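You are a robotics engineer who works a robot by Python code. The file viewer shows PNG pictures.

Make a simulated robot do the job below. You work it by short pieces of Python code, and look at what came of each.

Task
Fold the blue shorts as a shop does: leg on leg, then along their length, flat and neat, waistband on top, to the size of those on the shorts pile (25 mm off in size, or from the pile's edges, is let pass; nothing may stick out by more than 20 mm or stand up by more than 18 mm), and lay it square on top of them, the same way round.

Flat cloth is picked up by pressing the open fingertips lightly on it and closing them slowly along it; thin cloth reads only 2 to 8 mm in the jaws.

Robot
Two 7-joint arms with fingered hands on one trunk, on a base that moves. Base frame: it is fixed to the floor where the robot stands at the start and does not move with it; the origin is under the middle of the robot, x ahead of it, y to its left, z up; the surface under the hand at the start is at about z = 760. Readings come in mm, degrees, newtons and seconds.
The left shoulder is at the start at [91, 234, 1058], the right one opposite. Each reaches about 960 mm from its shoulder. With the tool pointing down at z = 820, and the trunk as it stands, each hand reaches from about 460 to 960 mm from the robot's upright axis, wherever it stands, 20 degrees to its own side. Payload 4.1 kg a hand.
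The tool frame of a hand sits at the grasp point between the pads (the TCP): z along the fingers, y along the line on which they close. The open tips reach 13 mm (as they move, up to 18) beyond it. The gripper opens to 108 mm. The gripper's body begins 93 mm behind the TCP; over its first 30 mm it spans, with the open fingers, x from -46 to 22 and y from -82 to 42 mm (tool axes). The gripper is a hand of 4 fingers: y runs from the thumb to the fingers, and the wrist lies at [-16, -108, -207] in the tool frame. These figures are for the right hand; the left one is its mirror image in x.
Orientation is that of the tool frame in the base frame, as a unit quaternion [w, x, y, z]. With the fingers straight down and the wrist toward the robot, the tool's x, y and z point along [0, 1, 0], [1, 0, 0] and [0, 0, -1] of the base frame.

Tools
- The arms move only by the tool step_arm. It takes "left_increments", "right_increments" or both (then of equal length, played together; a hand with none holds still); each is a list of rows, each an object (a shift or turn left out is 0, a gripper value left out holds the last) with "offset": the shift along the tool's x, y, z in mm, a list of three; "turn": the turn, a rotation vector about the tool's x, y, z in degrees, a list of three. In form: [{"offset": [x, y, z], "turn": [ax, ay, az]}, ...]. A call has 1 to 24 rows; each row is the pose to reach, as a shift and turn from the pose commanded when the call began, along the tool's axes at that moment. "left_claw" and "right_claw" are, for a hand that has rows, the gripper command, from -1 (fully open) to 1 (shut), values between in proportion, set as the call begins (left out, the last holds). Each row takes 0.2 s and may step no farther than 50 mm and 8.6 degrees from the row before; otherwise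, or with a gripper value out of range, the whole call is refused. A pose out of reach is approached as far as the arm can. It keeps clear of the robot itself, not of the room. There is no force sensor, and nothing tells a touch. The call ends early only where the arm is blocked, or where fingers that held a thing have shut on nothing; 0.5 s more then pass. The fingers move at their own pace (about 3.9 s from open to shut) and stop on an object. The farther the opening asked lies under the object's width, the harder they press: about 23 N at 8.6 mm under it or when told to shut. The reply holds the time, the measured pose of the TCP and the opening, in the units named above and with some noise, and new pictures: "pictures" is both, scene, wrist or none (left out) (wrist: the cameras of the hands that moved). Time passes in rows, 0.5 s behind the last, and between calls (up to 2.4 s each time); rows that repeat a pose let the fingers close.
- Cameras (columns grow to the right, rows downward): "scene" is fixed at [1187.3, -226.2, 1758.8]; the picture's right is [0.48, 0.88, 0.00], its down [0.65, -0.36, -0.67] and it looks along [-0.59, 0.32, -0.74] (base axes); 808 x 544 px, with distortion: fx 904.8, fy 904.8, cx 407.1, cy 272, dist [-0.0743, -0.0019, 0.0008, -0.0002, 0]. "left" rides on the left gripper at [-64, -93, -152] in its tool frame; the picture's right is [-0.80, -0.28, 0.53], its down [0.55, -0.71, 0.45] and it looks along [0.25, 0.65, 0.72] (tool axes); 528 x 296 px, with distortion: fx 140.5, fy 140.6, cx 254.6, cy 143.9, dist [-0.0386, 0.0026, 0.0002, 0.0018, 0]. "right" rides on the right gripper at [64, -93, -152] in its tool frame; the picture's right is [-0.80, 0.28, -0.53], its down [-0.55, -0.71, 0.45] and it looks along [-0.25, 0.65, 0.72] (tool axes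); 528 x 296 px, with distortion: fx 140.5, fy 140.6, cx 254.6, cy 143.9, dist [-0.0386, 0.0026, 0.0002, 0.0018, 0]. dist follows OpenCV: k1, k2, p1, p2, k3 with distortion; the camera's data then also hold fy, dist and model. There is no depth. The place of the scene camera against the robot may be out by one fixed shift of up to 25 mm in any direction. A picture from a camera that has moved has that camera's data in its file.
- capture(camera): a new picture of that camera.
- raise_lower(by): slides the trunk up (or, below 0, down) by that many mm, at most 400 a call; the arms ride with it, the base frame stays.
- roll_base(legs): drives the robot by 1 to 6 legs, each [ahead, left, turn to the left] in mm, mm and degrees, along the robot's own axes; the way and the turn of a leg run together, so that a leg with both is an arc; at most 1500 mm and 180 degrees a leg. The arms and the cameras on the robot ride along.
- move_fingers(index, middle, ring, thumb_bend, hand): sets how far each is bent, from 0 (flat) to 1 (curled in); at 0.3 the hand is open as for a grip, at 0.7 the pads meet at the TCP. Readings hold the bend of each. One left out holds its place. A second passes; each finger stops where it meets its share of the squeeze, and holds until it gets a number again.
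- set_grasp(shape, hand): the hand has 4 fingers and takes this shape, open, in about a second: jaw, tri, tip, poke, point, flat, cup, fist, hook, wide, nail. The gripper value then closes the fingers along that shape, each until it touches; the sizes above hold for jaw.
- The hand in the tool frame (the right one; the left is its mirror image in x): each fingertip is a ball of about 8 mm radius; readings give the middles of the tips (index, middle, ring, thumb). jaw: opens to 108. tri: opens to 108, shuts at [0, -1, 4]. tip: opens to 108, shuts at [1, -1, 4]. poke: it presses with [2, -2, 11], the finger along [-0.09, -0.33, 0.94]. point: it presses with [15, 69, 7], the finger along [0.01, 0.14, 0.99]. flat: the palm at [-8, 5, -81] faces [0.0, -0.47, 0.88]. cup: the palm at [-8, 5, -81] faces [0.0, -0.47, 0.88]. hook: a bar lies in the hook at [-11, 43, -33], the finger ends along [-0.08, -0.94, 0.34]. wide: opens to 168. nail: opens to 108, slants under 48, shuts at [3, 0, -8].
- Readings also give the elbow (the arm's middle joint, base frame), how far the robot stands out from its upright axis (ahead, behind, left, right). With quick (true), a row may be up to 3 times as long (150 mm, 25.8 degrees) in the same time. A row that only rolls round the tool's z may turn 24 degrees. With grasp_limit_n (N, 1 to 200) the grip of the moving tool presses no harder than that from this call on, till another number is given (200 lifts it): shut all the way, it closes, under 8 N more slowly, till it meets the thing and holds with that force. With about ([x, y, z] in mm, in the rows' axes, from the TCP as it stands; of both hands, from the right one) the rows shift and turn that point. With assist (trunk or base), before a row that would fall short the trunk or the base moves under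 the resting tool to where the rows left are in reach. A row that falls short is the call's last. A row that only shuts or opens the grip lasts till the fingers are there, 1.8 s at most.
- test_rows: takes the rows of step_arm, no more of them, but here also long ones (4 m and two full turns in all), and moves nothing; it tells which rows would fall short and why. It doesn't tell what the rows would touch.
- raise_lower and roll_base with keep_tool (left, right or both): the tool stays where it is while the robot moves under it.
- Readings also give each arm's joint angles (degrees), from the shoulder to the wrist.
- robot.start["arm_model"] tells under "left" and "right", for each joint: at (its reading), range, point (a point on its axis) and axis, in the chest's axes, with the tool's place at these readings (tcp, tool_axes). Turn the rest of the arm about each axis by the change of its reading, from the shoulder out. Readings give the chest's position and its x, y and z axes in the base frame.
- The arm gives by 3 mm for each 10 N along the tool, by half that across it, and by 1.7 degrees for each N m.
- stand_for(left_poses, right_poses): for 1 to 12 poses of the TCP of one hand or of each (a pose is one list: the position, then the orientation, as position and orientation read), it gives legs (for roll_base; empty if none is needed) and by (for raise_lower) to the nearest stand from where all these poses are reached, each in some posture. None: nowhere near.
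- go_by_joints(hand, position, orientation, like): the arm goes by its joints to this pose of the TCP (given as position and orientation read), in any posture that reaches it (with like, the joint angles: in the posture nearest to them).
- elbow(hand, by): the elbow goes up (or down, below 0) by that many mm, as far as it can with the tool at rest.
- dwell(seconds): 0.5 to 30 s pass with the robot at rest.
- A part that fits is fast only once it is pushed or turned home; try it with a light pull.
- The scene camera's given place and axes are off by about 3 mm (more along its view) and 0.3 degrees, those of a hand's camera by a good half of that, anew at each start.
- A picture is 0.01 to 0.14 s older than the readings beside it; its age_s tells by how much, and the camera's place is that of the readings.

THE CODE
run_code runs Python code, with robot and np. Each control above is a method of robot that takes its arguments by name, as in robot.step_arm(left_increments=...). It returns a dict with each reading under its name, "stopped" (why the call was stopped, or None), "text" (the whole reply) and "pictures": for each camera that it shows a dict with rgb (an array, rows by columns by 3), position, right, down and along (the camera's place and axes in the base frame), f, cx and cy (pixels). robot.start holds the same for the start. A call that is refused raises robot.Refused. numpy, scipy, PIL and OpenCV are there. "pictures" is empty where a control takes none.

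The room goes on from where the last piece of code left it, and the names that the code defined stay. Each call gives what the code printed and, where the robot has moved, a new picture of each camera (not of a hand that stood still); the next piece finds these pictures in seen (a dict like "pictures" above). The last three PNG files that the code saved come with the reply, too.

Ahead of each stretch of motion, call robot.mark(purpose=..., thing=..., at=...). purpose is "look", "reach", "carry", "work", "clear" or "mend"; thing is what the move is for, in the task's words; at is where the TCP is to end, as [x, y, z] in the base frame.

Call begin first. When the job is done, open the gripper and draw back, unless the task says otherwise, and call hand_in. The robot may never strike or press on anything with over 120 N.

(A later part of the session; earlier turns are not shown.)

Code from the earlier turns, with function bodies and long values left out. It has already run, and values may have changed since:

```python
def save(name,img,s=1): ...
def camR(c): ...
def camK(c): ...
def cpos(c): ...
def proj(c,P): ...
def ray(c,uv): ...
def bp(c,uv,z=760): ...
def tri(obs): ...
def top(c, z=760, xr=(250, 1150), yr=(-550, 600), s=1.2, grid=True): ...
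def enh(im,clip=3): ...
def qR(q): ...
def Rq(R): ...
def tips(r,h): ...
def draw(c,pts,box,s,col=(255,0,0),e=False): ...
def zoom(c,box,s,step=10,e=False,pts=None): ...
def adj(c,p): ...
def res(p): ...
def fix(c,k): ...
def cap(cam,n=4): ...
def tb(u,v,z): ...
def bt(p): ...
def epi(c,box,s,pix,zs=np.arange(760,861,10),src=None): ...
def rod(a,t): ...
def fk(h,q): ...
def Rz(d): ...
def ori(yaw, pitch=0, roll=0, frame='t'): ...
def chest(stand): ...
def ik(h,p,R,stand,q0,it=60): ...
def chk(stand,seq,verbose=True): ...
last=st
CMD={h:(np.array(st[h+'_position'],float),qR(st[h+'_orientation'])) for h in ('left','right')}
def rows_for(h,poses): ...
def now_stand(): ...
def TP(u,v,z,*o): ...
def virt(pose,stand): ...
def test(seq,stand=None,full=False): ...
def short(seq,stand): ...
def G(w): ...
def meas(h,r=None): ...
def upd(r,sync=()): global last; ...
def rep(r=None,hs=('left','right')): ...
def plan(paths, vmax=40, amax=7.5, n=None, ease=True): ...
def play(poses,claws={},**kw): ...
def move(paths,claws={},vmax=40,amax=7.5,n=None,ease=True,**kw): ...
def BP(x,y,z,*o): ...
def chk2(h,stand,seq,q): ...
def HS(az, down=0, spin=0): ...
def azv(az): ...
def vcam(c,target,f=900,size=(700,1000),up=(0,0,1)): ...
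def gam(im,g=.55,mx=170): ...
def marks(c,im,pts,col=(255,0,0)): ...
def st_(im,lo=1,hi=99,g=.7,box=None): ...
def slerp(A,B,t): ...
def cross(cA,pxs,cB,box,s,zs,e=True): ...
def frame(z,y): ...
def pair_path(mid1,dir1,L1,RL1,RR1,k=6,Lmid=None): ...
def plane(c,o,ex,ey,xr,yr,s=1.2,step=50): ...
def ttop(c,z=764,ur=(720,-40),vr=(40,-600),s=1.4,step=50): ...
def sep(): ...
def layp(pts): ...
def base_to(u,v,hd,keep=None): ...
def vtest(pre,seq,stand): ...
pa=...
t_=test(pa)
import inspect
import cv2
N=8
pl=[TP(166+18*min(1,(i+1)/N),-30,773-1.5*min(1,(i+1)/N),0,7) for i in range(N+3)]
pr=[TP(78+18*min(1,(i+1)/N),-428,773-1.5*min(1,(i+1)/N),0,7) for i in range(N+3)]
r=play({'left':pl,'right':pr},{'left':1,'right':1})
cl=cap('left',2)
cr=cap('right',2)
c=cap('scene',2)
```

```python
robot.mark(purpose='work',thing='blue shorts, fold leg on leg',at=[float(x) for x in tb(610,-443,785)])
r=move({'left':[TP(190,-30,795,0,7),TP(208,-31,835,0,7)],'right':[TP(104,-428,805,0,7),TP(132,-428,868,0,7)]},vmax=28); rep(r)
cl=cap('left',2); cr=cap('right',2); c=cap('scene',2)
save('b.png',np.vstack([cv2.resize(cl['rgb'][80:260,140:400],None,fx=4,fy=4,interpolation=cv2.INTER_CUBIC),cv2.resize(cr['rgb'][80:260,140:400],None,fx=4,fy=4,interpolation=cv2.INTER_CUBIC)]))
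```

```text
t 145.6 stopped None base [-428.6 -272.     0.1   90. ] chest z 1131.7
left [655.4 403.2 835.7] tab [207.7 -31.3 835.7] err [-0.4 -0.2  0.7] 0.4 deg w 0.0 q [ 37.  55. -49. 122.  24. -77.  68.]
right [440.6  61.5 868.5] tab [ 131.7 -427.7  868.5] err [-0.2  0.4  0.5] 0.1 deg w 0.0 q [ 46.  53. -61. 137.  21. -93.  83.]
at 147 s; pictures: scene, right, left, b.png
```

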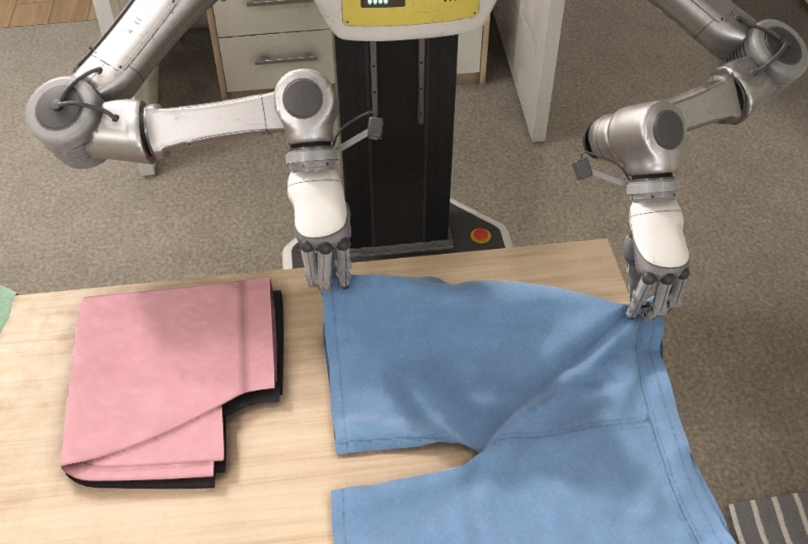

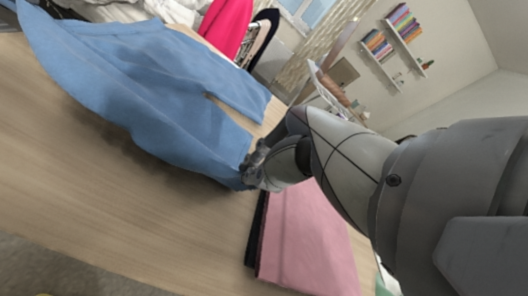

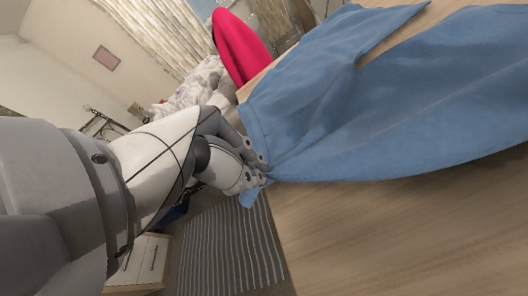

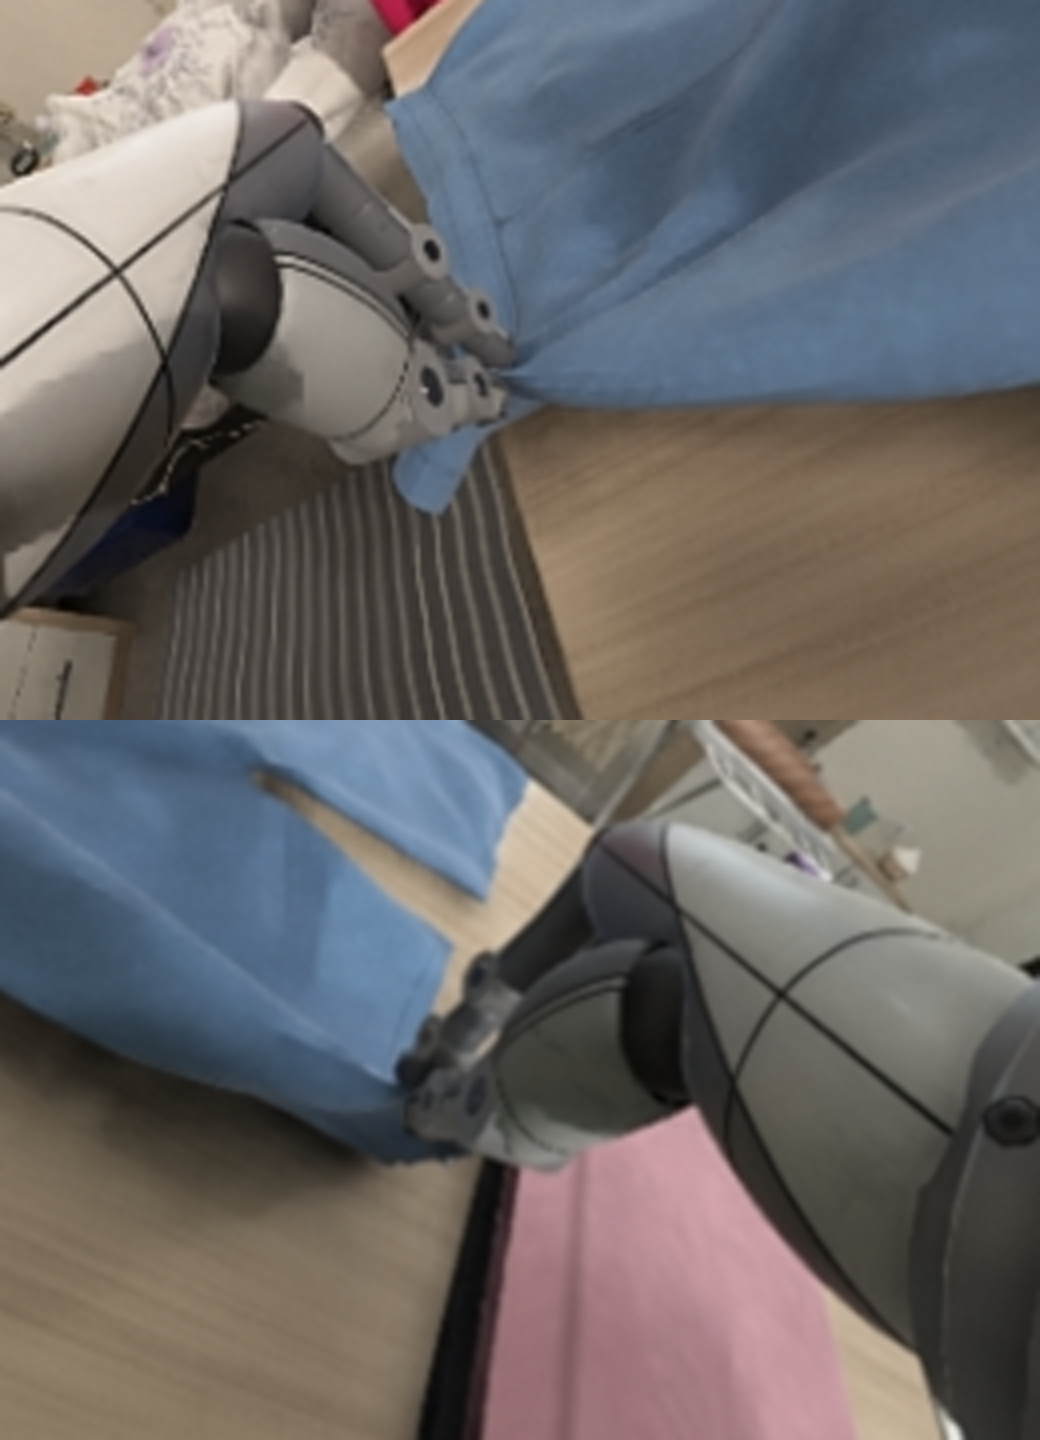

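```python
print({k:v for k,v in last.items() if k not in('pictures','text') and 'joint' not in k and 'tip' not in k})
print(test({'left':[(272,-33,900,0,7)],'right':[(272,-432,985,0,7)]}))
for st in [(-260,-280,0,90),(-260,-280,0,0),(-260,-280,0,-60),(-230,-280,0,30)]:
  for p in (5,-5,-15,-25):
    print(st,p,short({'left':[(440,-41,900,0,7),(510,-42,790,0,p)],'right':[(440,-440,985,0,7),(615,-443,790,0,p)]},st))
```

```text
{'stopped': None, 't': 145.6, 'left_position': [655.4, 403.2, 835.7], 'left_orientation': [0.05, 0.823, 0.565, 0.032], 'left_width': 0.0, 'left_shape': 'jaw', 'left_bend': [0.7, 0.71, 0.72, 0.7], 'left_elbow': [436.0, 788.0, 972.0], 'right_position': [440.6, 61.5, 868.5], 'right_orientation': [0.05, 0.824, 0.564, 0.035], 'right_width': 0.0, 'right_shape': 'jaw', 'right_bend': [0.7, 0.72, 0.72, 0.7], 'right_elbow': [105.0, -167.9, 990.0], 'trunk travel left (down, up)': [-638.0, 302.0], 'robot x, y, heading': [-24.8, 410.1, -21.2], 'stands out': [680.0, 290.0, 590.0, 570.0], 'chest position': [-18.4, 411.0, 1131.7], 'chest axes': [[0.9316, -0.3634, -0.0038], [0.3634, 0.9316, -0.0002], [0.0036, -0.0012, 1.0]]}
every row is in reach
left fingertips at the last pose, as now bent (base frame): [[713.0, 368.0, 897.0], [722.0, 386.0, 895.0], [724.0, 403.0, 900.0], [705.0, 381.0, 895.0]]
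right fingertips at the last pose, as now bent (base frame): [[575.0, 15.0, 982.0], [565.0, -7.0, 981.0], [558.0, -18.0, 986.0], [563.0, 10.0, 980.0]]
(-260, -280, 0, 90) 5 {}
(-260, -280, 0, 90) -5 {}
(-260, -280, 0, 90) -15 {'r': 'row 2 (row 2: the arm is stretched; short by 15.0 mm and 1.0 degrees; no clear posture reaches the last pose f'}
(-260, -280, 0, 90) -25 {'r': 'row 2 (row 2: the arm is stretched; short by 44.0 mm and 5.0 degrees; no clear posture reaches the last pose f'}
(-260, -280, 0, 0) 5 {}
(-260, -280, 0, 0) -5 {}
(-260, -280, 0, 0) -15 {'r': 'row 2 (row 2: the arm is stretched; short by 6.0 mm and 0.0 degrees; no clear posture reaches the last pose fr'}
(-260, -280, 0, 0) -25 {'r': 'row 2 (row 2: the arm is stretched; short by 39.0 mm and 5.0 degrees; no clear posture reaches the last pose f'}
(-260, -280, 0, -60) 5 {}
(-260, -280, 0, -60) -5 {}
(-260, -280, 0, -60) -15 {}
(-260, -280, 0, -60) -25 {'r': 'row 2 (row 2: the arm is stretched; short by 40.0 mm and 5.0 degrees; no clear posture reaches the last pose f'}
(-230, -280, 0, 30) 5 {}
(-230, -280, 0, 30) -5 {}
(-230, -280, 0, 30) -15 {}
(-230, -280, 0, 30) -25 {'r': 'row 2 (row 2: the arm is stretched; short by 15.0 mm and 2.0 degrees; no clear posture reaches the last pose f'}
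at 147 s; pictures: scene
```

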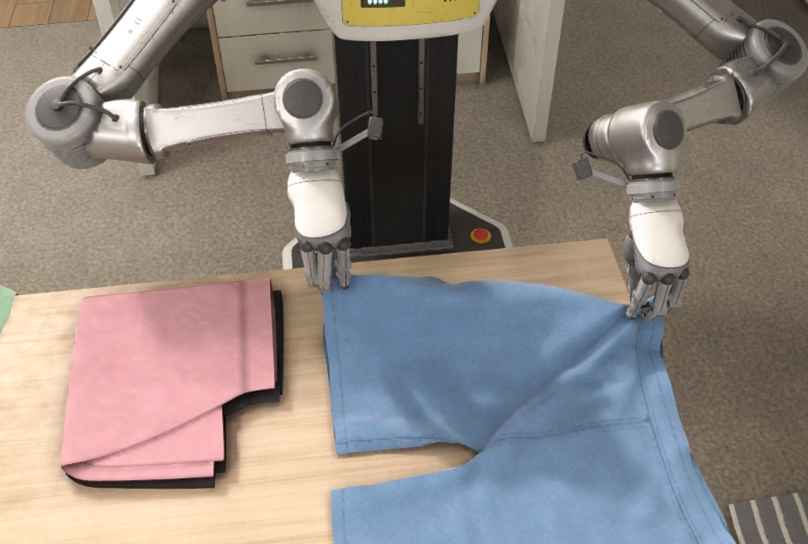

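```python
robot.mark(purpose='work',thing='blue shorts, fold leg on leg',at=[float(x) for x in tb(440,-440,985)])
r=move({'left':[TP(235,-32,872,0,5),TP(272,-33,900,0,3)],'right':[TP(190,-430,938,0,5),TP(272,-432,988,0,3)]},vmax=32); rep(r)
c1=cap('scene',1); save('a.png',c1['rgb'])
if not r['stopped']:
    r=base_to(-260,-280,0); rep(r)
```

```text
t 149.6 stopped None base [-428.5 -272.1    0.1   90. ] chest z 1130.7
left [714.3 377.9 900.2] tab [271.7 -33.5 900.2] err [-0.4 -0.3  0.2] 0.4 deg w 0.0 q [ 50.  54. -48. 113.  38. -80.  62.]
right [569.7   7.  988. ] tab [ 271.7 -431.6  988. ] err [-0.1  0.5 -0. ] 0.2 deg w 0.0 q [ 65.  50. -51. 113.  46. -89.  68.]
t 152.8 stopped None base [-258.6 -275.2   -0.1   90. ] chest z 1130.8
left [866.9 308.9 900.3] tab [439.  -42.3 900.3] err [0. 0. 0.] 0.0 deg w 0.0 q [ 50.  54. -48. 112.  39. -80.  62.]
right [721.2 -62.4 988.6] tab [ 438.1 -441.2  988.6] err [0. 0. 0.] 0.0 deg w 0.0 q [ 65.  50. -51. 114.  46. -89.  68.]
at 153 s; pictures: scene, right, left, a.png
```

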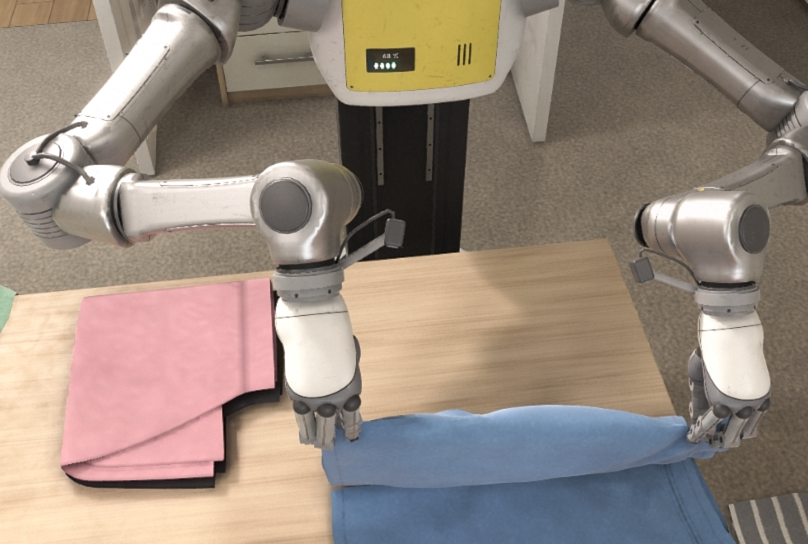

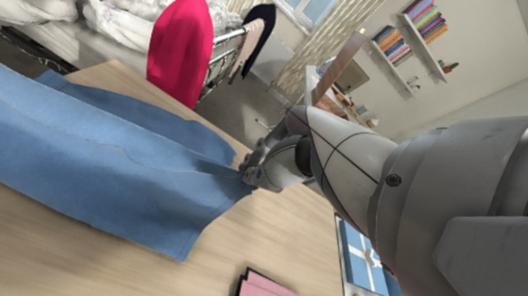

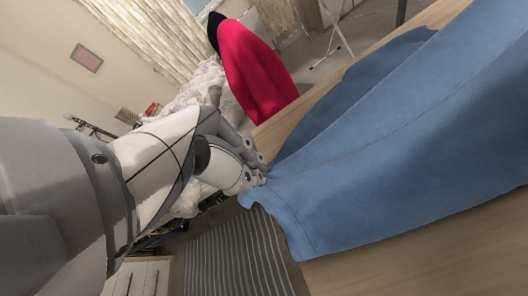

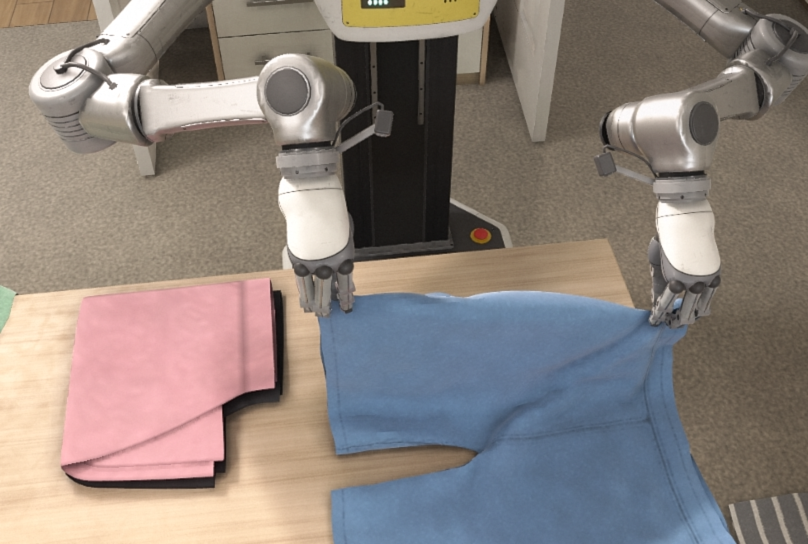

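```python
cl=cap('left',6); cr=cap('right',6)
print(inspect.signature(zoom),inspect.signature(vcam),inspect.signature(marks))
save('a.png',zoom(cr,(0,30,300,290),4,20))
save('b.png',zoom(cl,(220,0,528,290),4,20))
save('c.png',np.hstack([ttop(cl,ur=(720,200),vr=(60,-560),s=1.1),ttop(cr,ur=(720,200),vr=(60,-560),s=1.1)]))
```

```text
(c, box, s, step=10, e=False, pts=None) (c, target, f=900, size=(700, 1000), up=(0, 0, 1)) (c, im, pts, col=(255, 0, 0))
at 153 s; pictures: a.png, b.png, c.png
```

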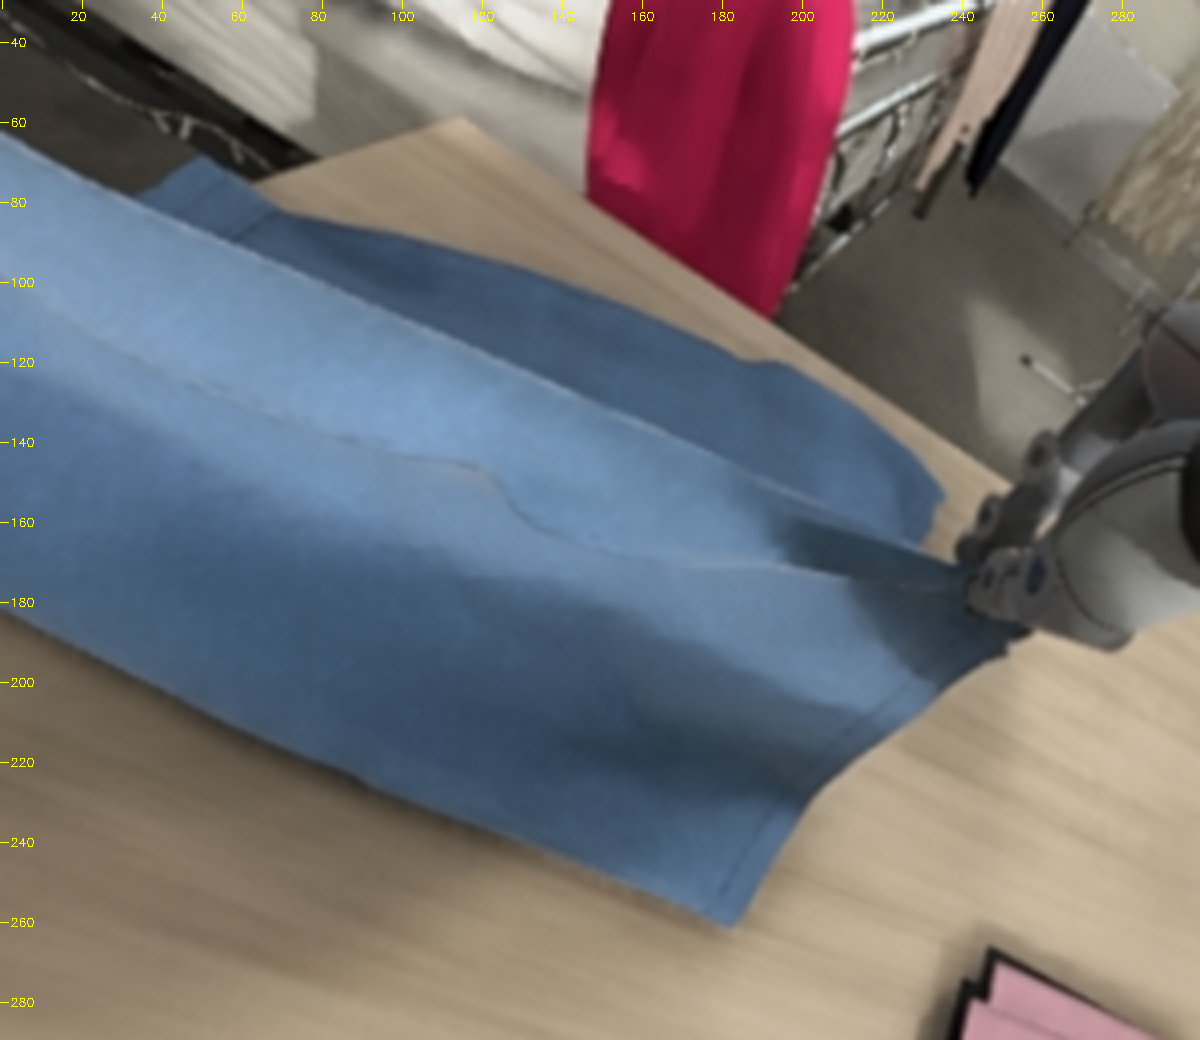

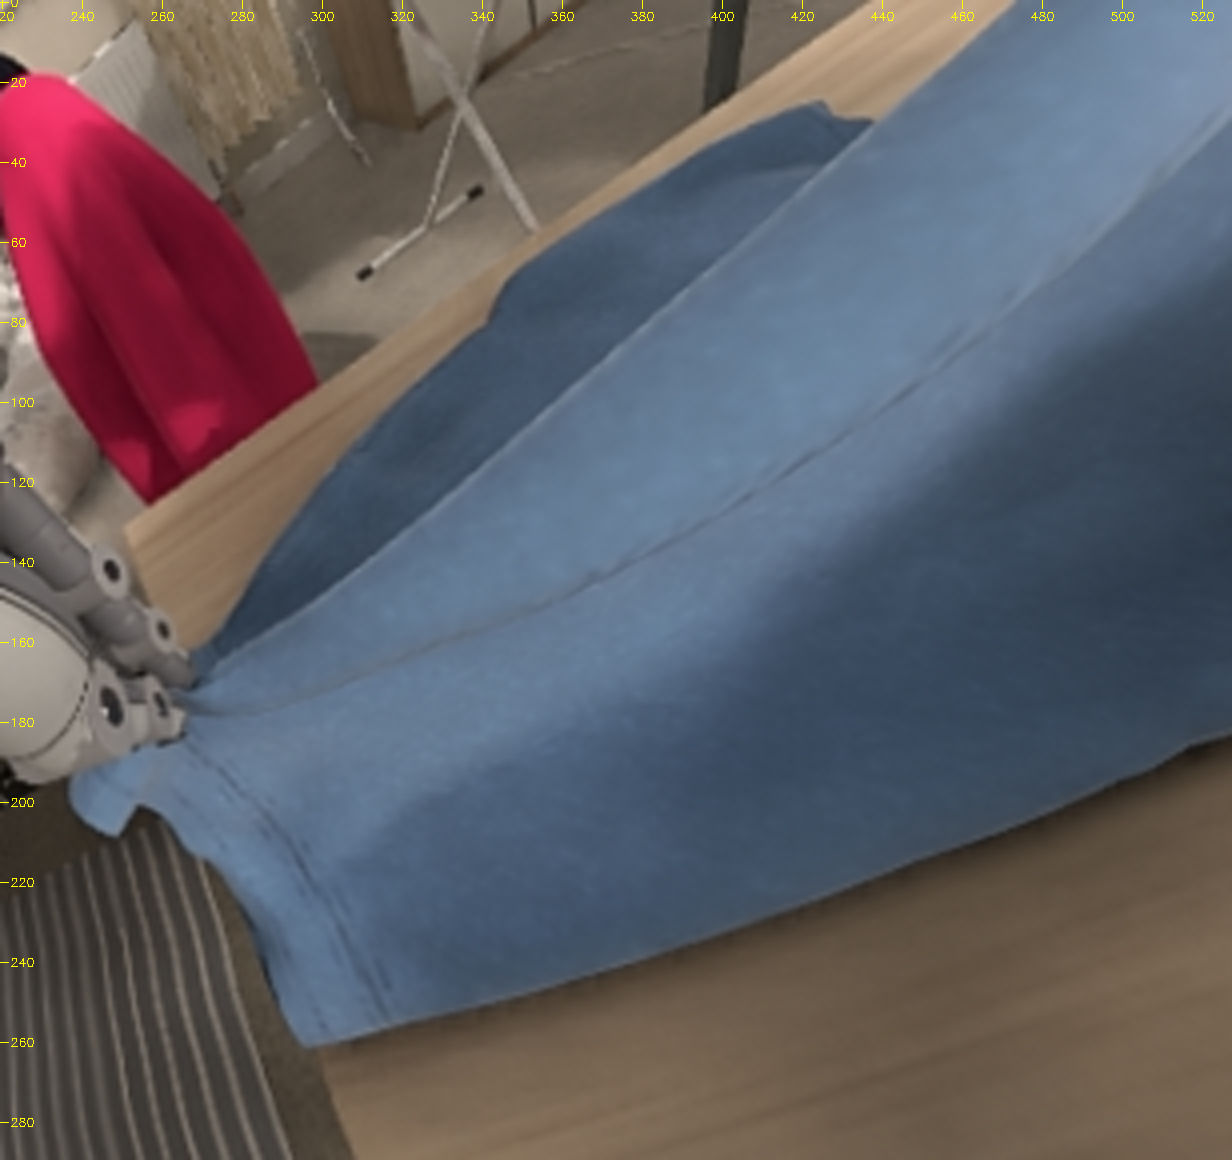

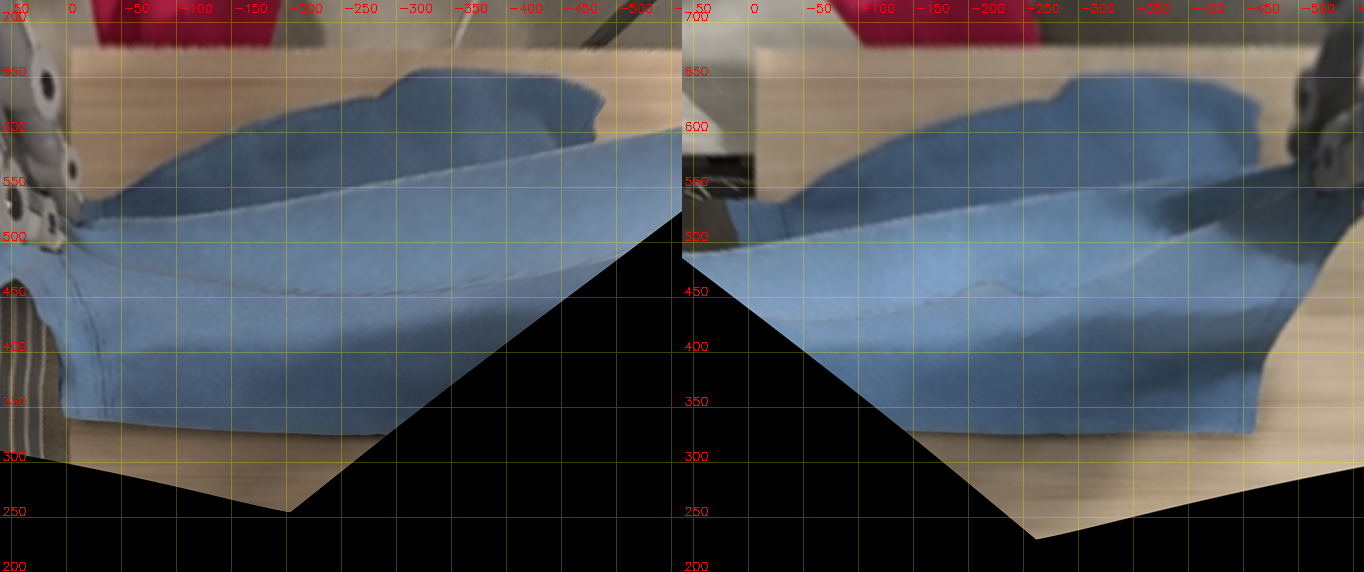

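```python
seq={'left':[(482,-42,862,0,-4),(512,-42,805,0,-12)],'right':[(530,-442,930,0,-2),(585,-443,858,0,-6),][0:1]+[(606,-443,808,0,-8)]}
print(test(seq))
robot.mark(purpose='work',thing='blue shorts, fold leg on leg',at=[float(x) for x in tb(606,-443,808)])
r=move({'left':[TP(478,-42,868,0,-3),TP(500,-42,835,0,-8),TP(513,-42,803,0,-12)],'right':[TP(525,-442,940,0,-1),TP(582,-443,868,0,-5),TP(606,-443,808,0,-8)]},vmax=34); rep(r)
cl=cap('left',6); cr=cap('right',6)
save('a.png',np.vstack([cv2.resize(cl['rgb'],None,fx=2.2,fy=2.2,interpolation=cv2.INTER_CUBIC),cv2.resize(cr['rgb'],None,fx=2.2,fy=2.2,interpolation=cv2.INTER_CUBIC)]))
save('c.png',np.hstack([ttop(cl,z=772,ur=(720,250),vr=(60,-560),s=1.1),ttop(cr,z=772,ur=(720,250),vr=(60,-560),s=1.1)]))
```

```text
every row is in reach
left fingertips at the last pose, as now bent (base frame): [[933.0, 273.0, 801.0], [941.0, 291.0, 799.0], [945.0, 308.0, 805.0], [925.0, 285.0, 803.0]]
right fingertips at the last pose, as now bent (base frame): [[882.0, -117.0, 804.0], [872.0, -139.0, 803.0], [866.0, -150.0, 808.0], [870.0, -122.0, 805.0]]
t 156.4 stopped None base [-258.6 -275.2   -0.1   90. ] chest z 1130.2
left [936.1 282.1 802.6] tab [513.2 -42.2 802.6] err [ 0.1 -0.2 -0.4] 0.2 deg w 0.0 q [ 57.  41. -52.  80.  50. -74.  46.]
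right [ 877.2 -125.6  808.2] tab [ 606.4 -443.4  808.2] err [ 0.2 -0.5  0.2] 0.3 deg w 0.0 q [ 71.  25. -60.  48.  54. -62.  39.]
at 156 s; pictures: scene, right, left, a.png, c.png
```

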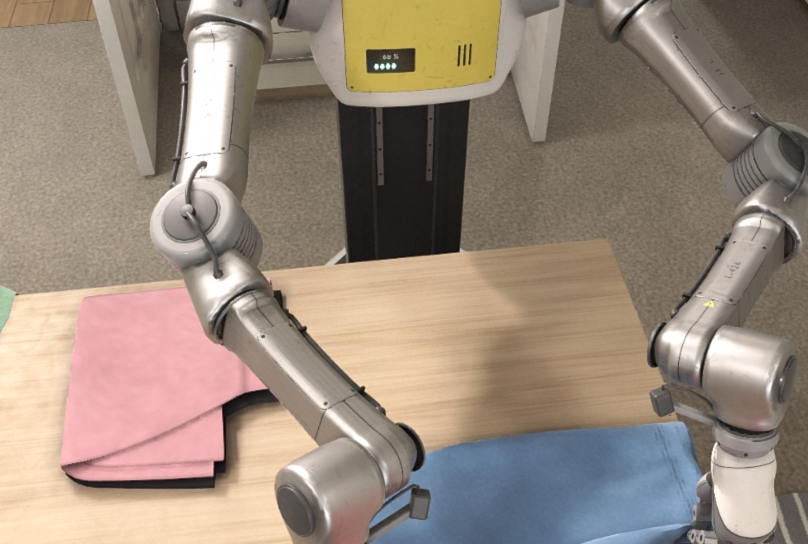

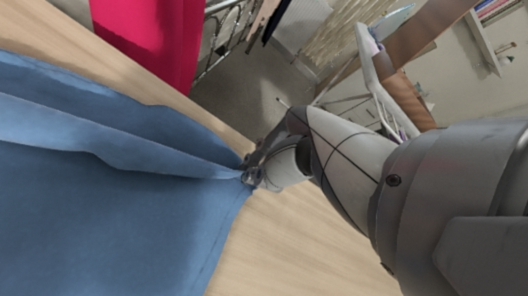

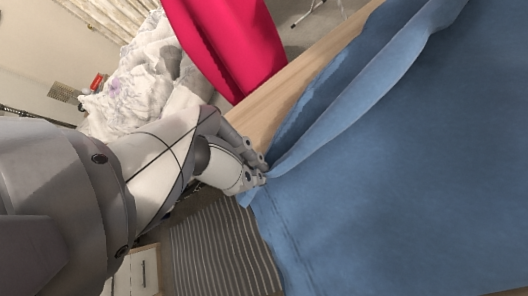

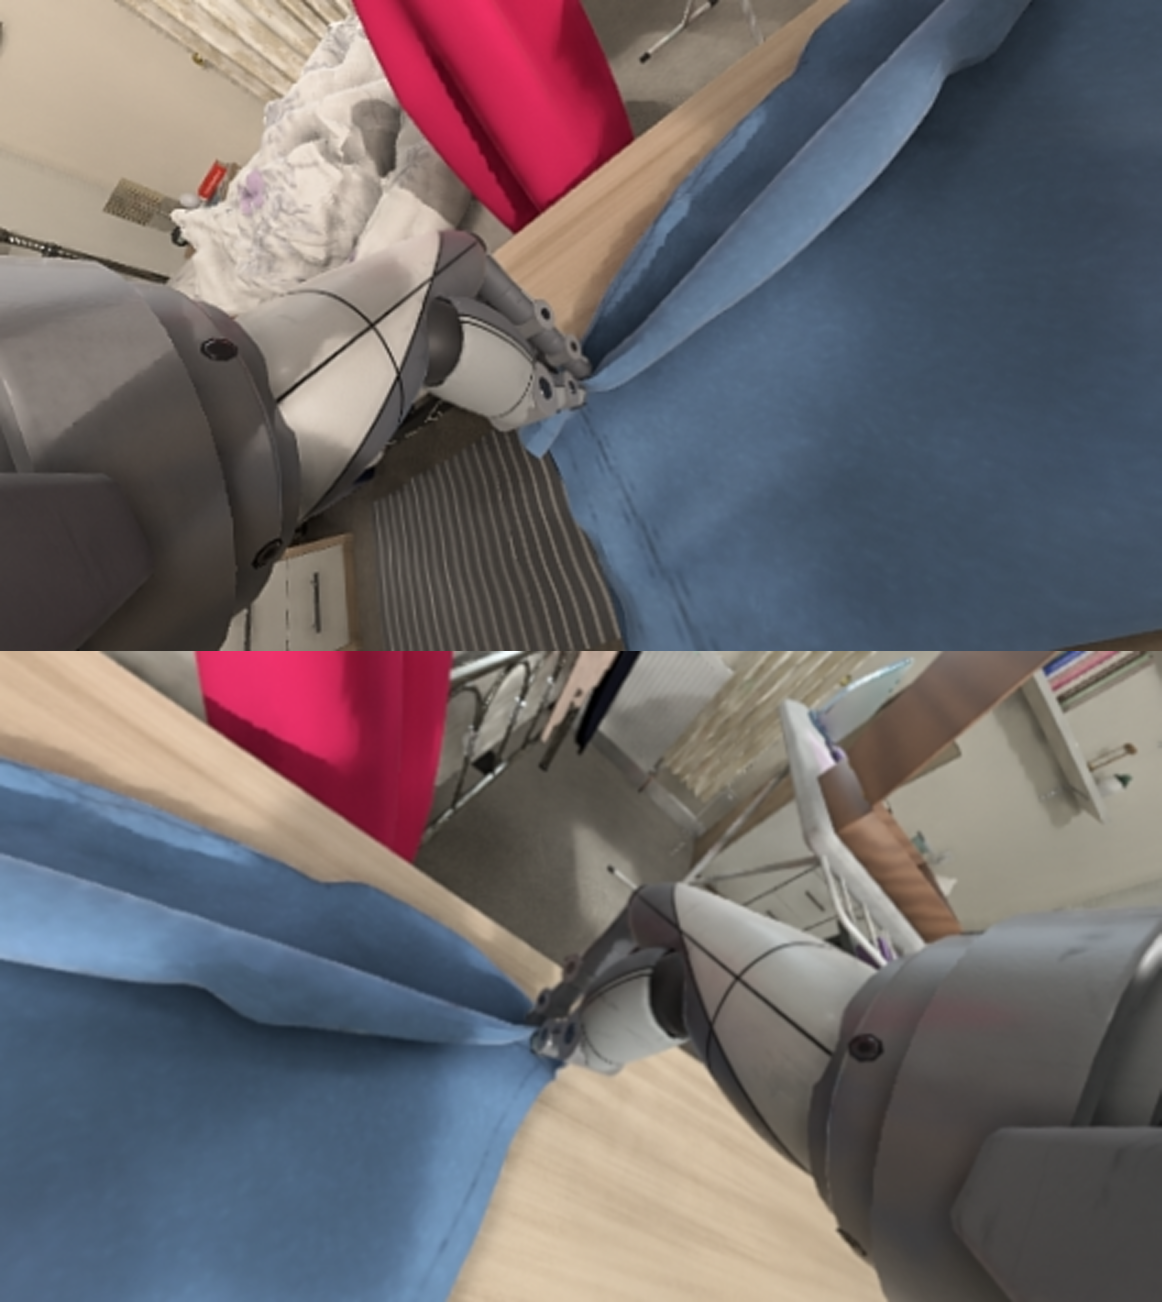

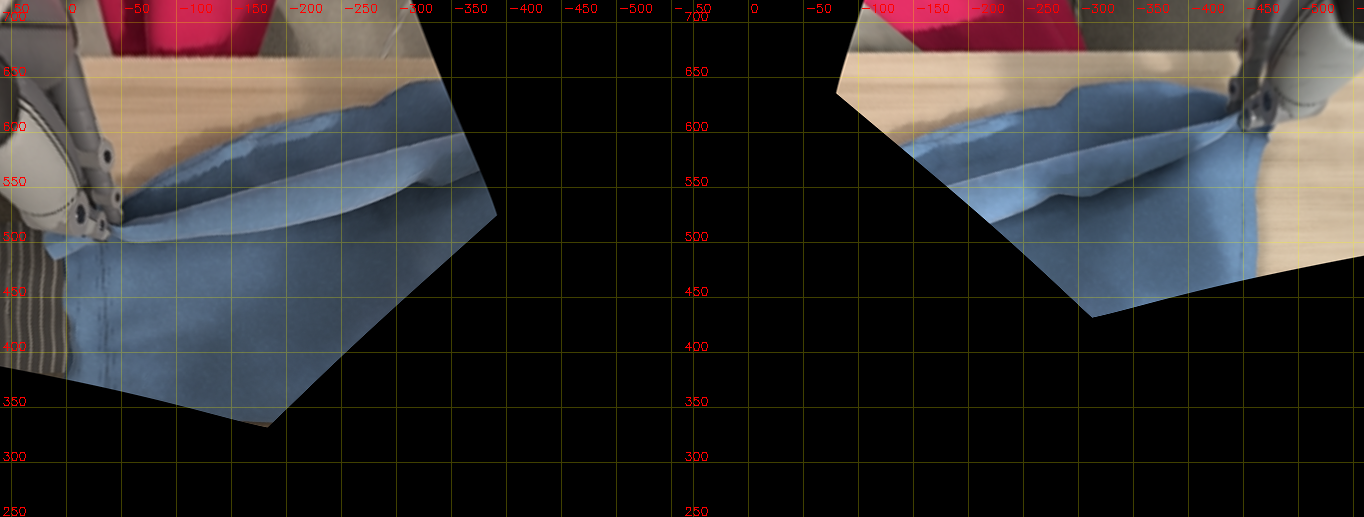

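```python
c=cap('scene',4)
save('a.png',ttop(c,z=770,ur=(560,250),vr=(60,-500),s=2))
for pl_,pr_ in [((429.5,34),(93,152.7)),((429.5,34),(118,168))]:
    o=tri([(cl,pl_),(cr,pr_)]); print(o, bt(o[0]) if isinstance(o,tuple) else bt(o))
save('b.png',zoom(cl,(230,0,528,220),4,20))
save('c.png',zoom(cr,(0,40,280,240),4,20))
```

```text
(array([873.03,  37.17, 795.23]), [np.float64(0.2), np.float64(0.2)]) [ 543.39 -293.28  795.23]
(array([869.87,  18.68, 778.69]), [np.float64(5.0), np.float64(5.0)]) [ 547.15 -311.65  778.69]
at 156 s; pictures: a.png, b.png, c.png
```

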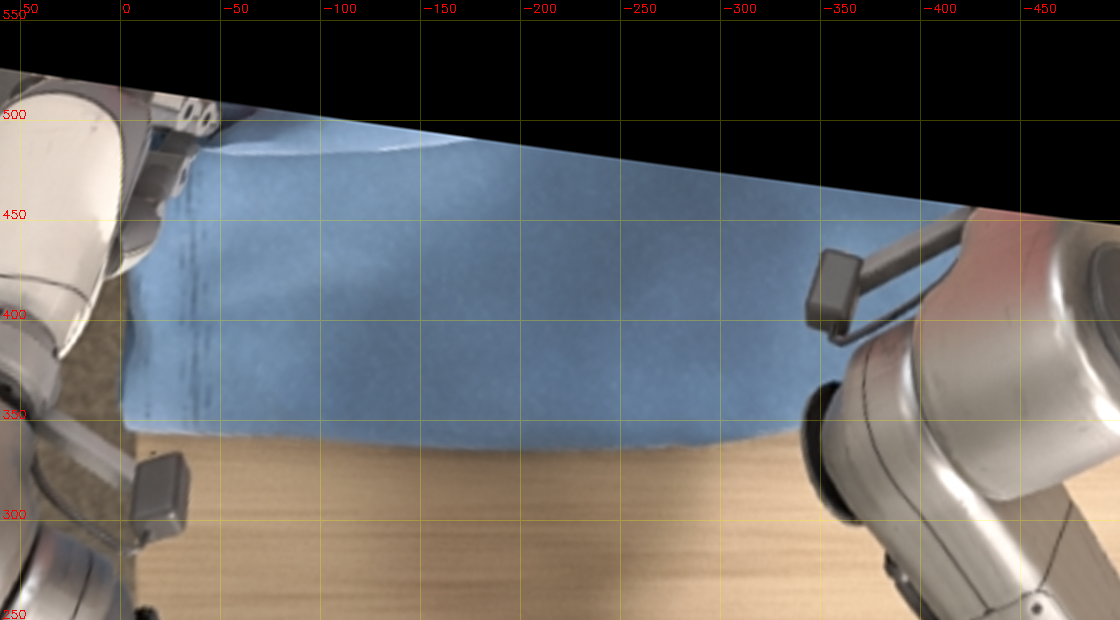

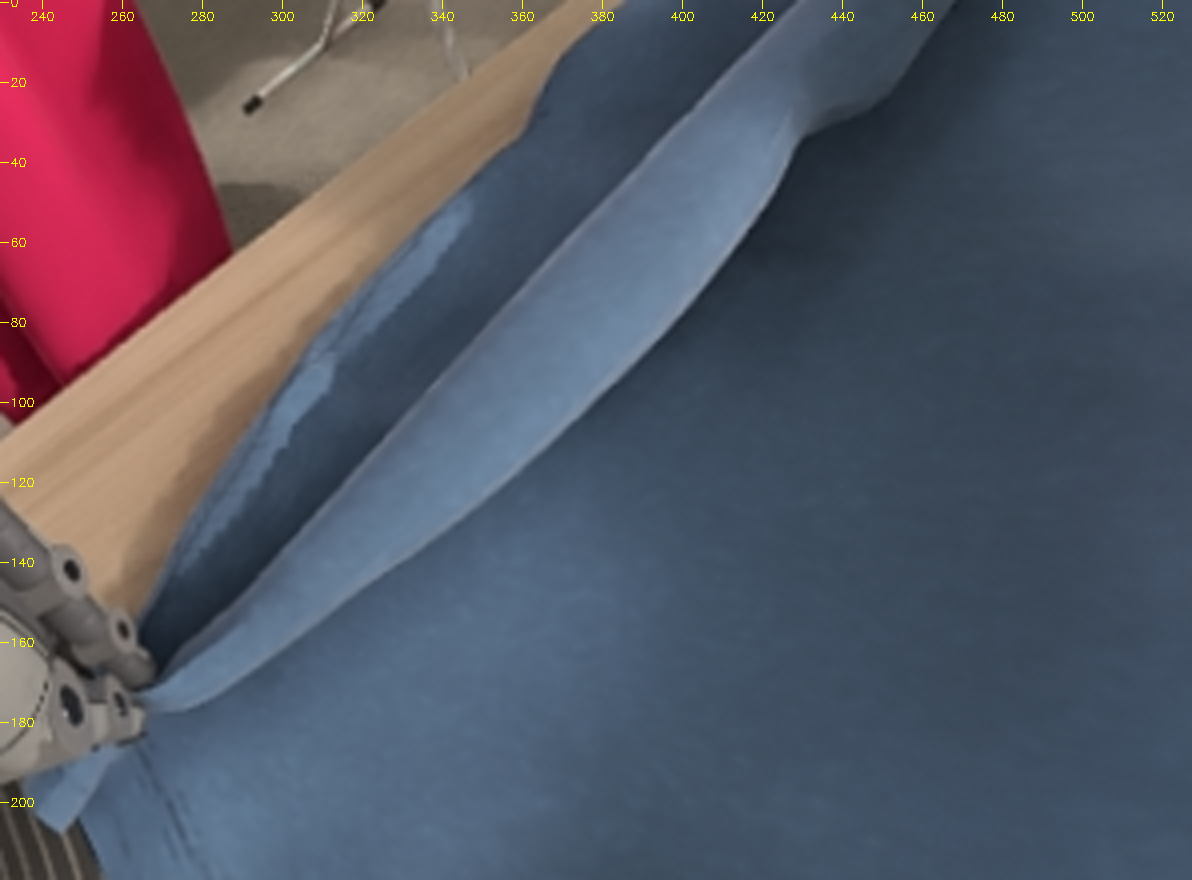

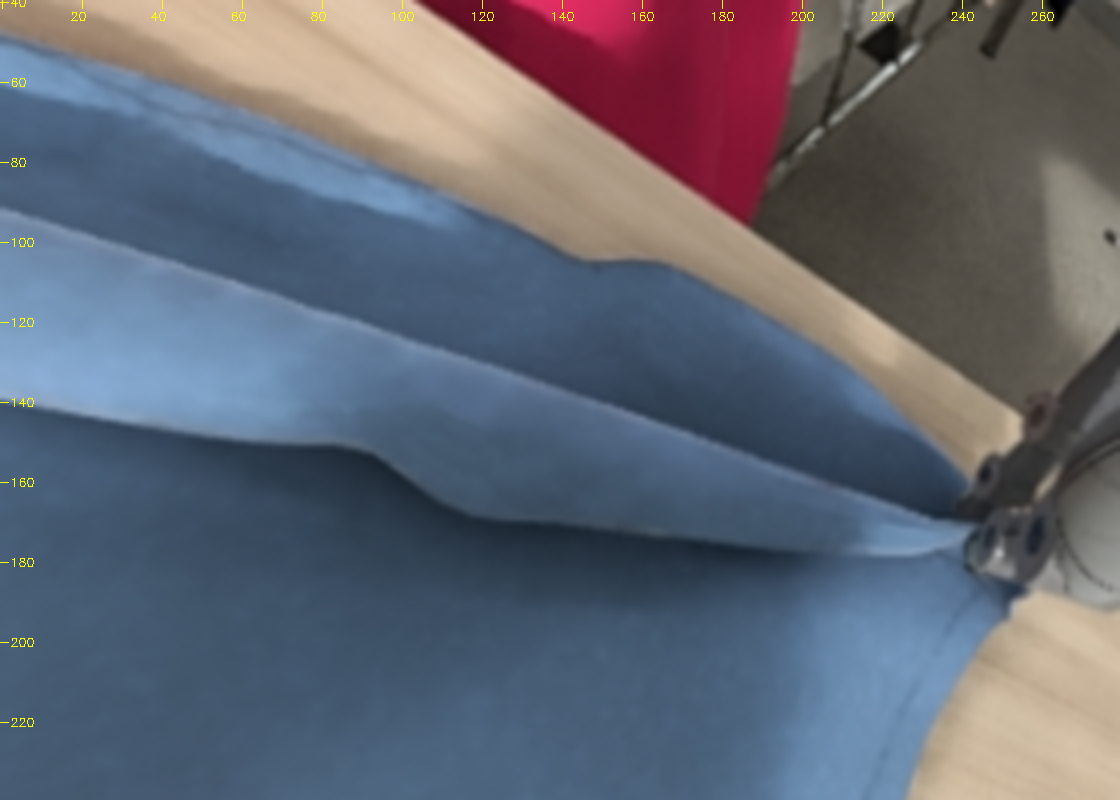

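```python
seq={'left':[(524,-42,786,0,-15),(546,-42,796,0,-12),(552,-42,850,0,-5)],'right':[(620,-444,786,0,-6),(640,-444,795,0,0),(645,-444,850,0,5)]}
print(test(seq))
```

```text
every row is in reach
left fingertips at the last pose, as now bent (base frame): [[971.0, 258.0, 846.0], [979.0, 276.0, 844.0], [983.0, 293.0, 850.0], [963.0, 271.0, 847.0]]
right fingertips at the last pose, as now bent (base frame): [[920.0, -133.0, 845.0], [909.0, -154.0, 845.0], [902.0, -166.0, 850.0], [907.0, -137.0, 845.0]]
at 156 s; pictures: scene
```

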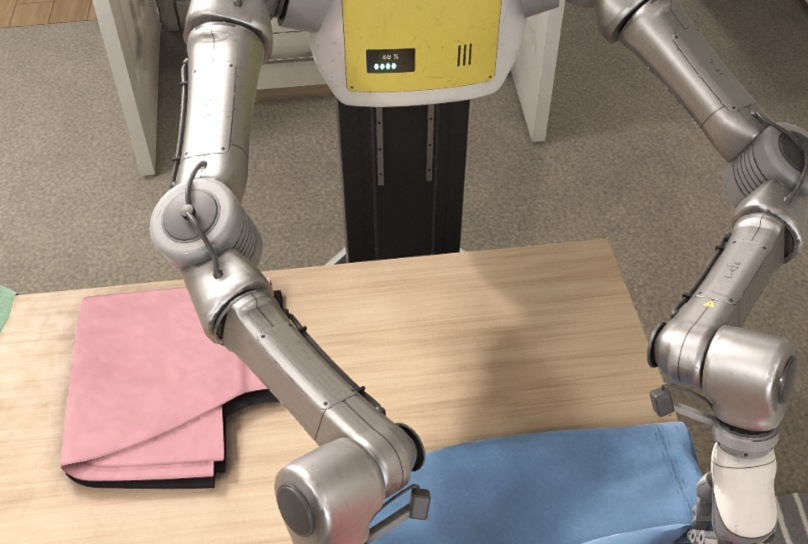

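```python
robot.mark(purpose='work',thing='blue shorts, fold leg on leg',at=[float(x) for x in tb(620,-444,787)])
r=move({'left':[TP(523,-43,787,0,-15)],'right':[TP(620,-444,787,0,-6)]},n=4,ease=True); rep(r)
cl0=cap('left',3); cr0=cap('right',3)
robot.mark(purpose='clear',thing='blue shorts',at=[float(x) for x in tb(640,-444,796)])
r=move({'left':[TP(543,-43,795,0,-13)],'right':[TP(639,-444,795,0,-1)]},{'left':G(40),'right':G(40)},n=7,ease=False); rep(r)
cl=cap('left',6); cr=cap('right',6)
save('a.png',np.vstack([cv2.resize(cl['rgb'],None,fx=2.2,fy=2.2,interpolation=cv2.INTER_CUBIC),cv2.resize(cr['rgb'],None,fx=2.2,fy=2.2,interpolation=cv2.INTER_CUBIC)]))
save('c.png',np.hstack([ttop(cl,z=772,ur=(720,250),vr=(60,-560),s=1.1),ttop(cr,z=772,ur=(720,250),vr=(60,-560),s=1.1)]))
```

```text
t 157.7 stopped None base [-258.6 -275.2   -0.1   90. ] chest z 1130.2
left [946.  277.5 786.7] tab [524.1 -42.9 786.7] err [ 1.  -0.3 -0.3] 0.3 deg w 0.0 q [ 59.  38. -53.  72.  53. -74.  42.]
right [ 891.  -131.7  786.4] tab [ 621.5 -444.1  786.4] err [ 1.3 -0.6 -0.6] 0.1 deg w 0.0 q [ 71.  21. -61.  39.  54. -56.  36.]
t 159.7 stopped None base [-258.6 -275.2   -0.1   90. ] chest z 1130.2
left [964.2 270.2 794.9] tab [543.7 -43.  794.9] err [ 0.6 -0.3 -0.1] 0.3 deg w 39.0 q [ 61.  36. -53.  68.  53. -72.  40.]
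right [ 908.4 -139.4  794.7] tab [ 640.5 -444.9  794.7] err [ 1.  -1.4 -0.3] 0.2 deg w 40.8 q [ 71.  20. -61.  38.  50. -52.  38.]
at 160 s; pictures: scene, right, left, a.png, c.png
```

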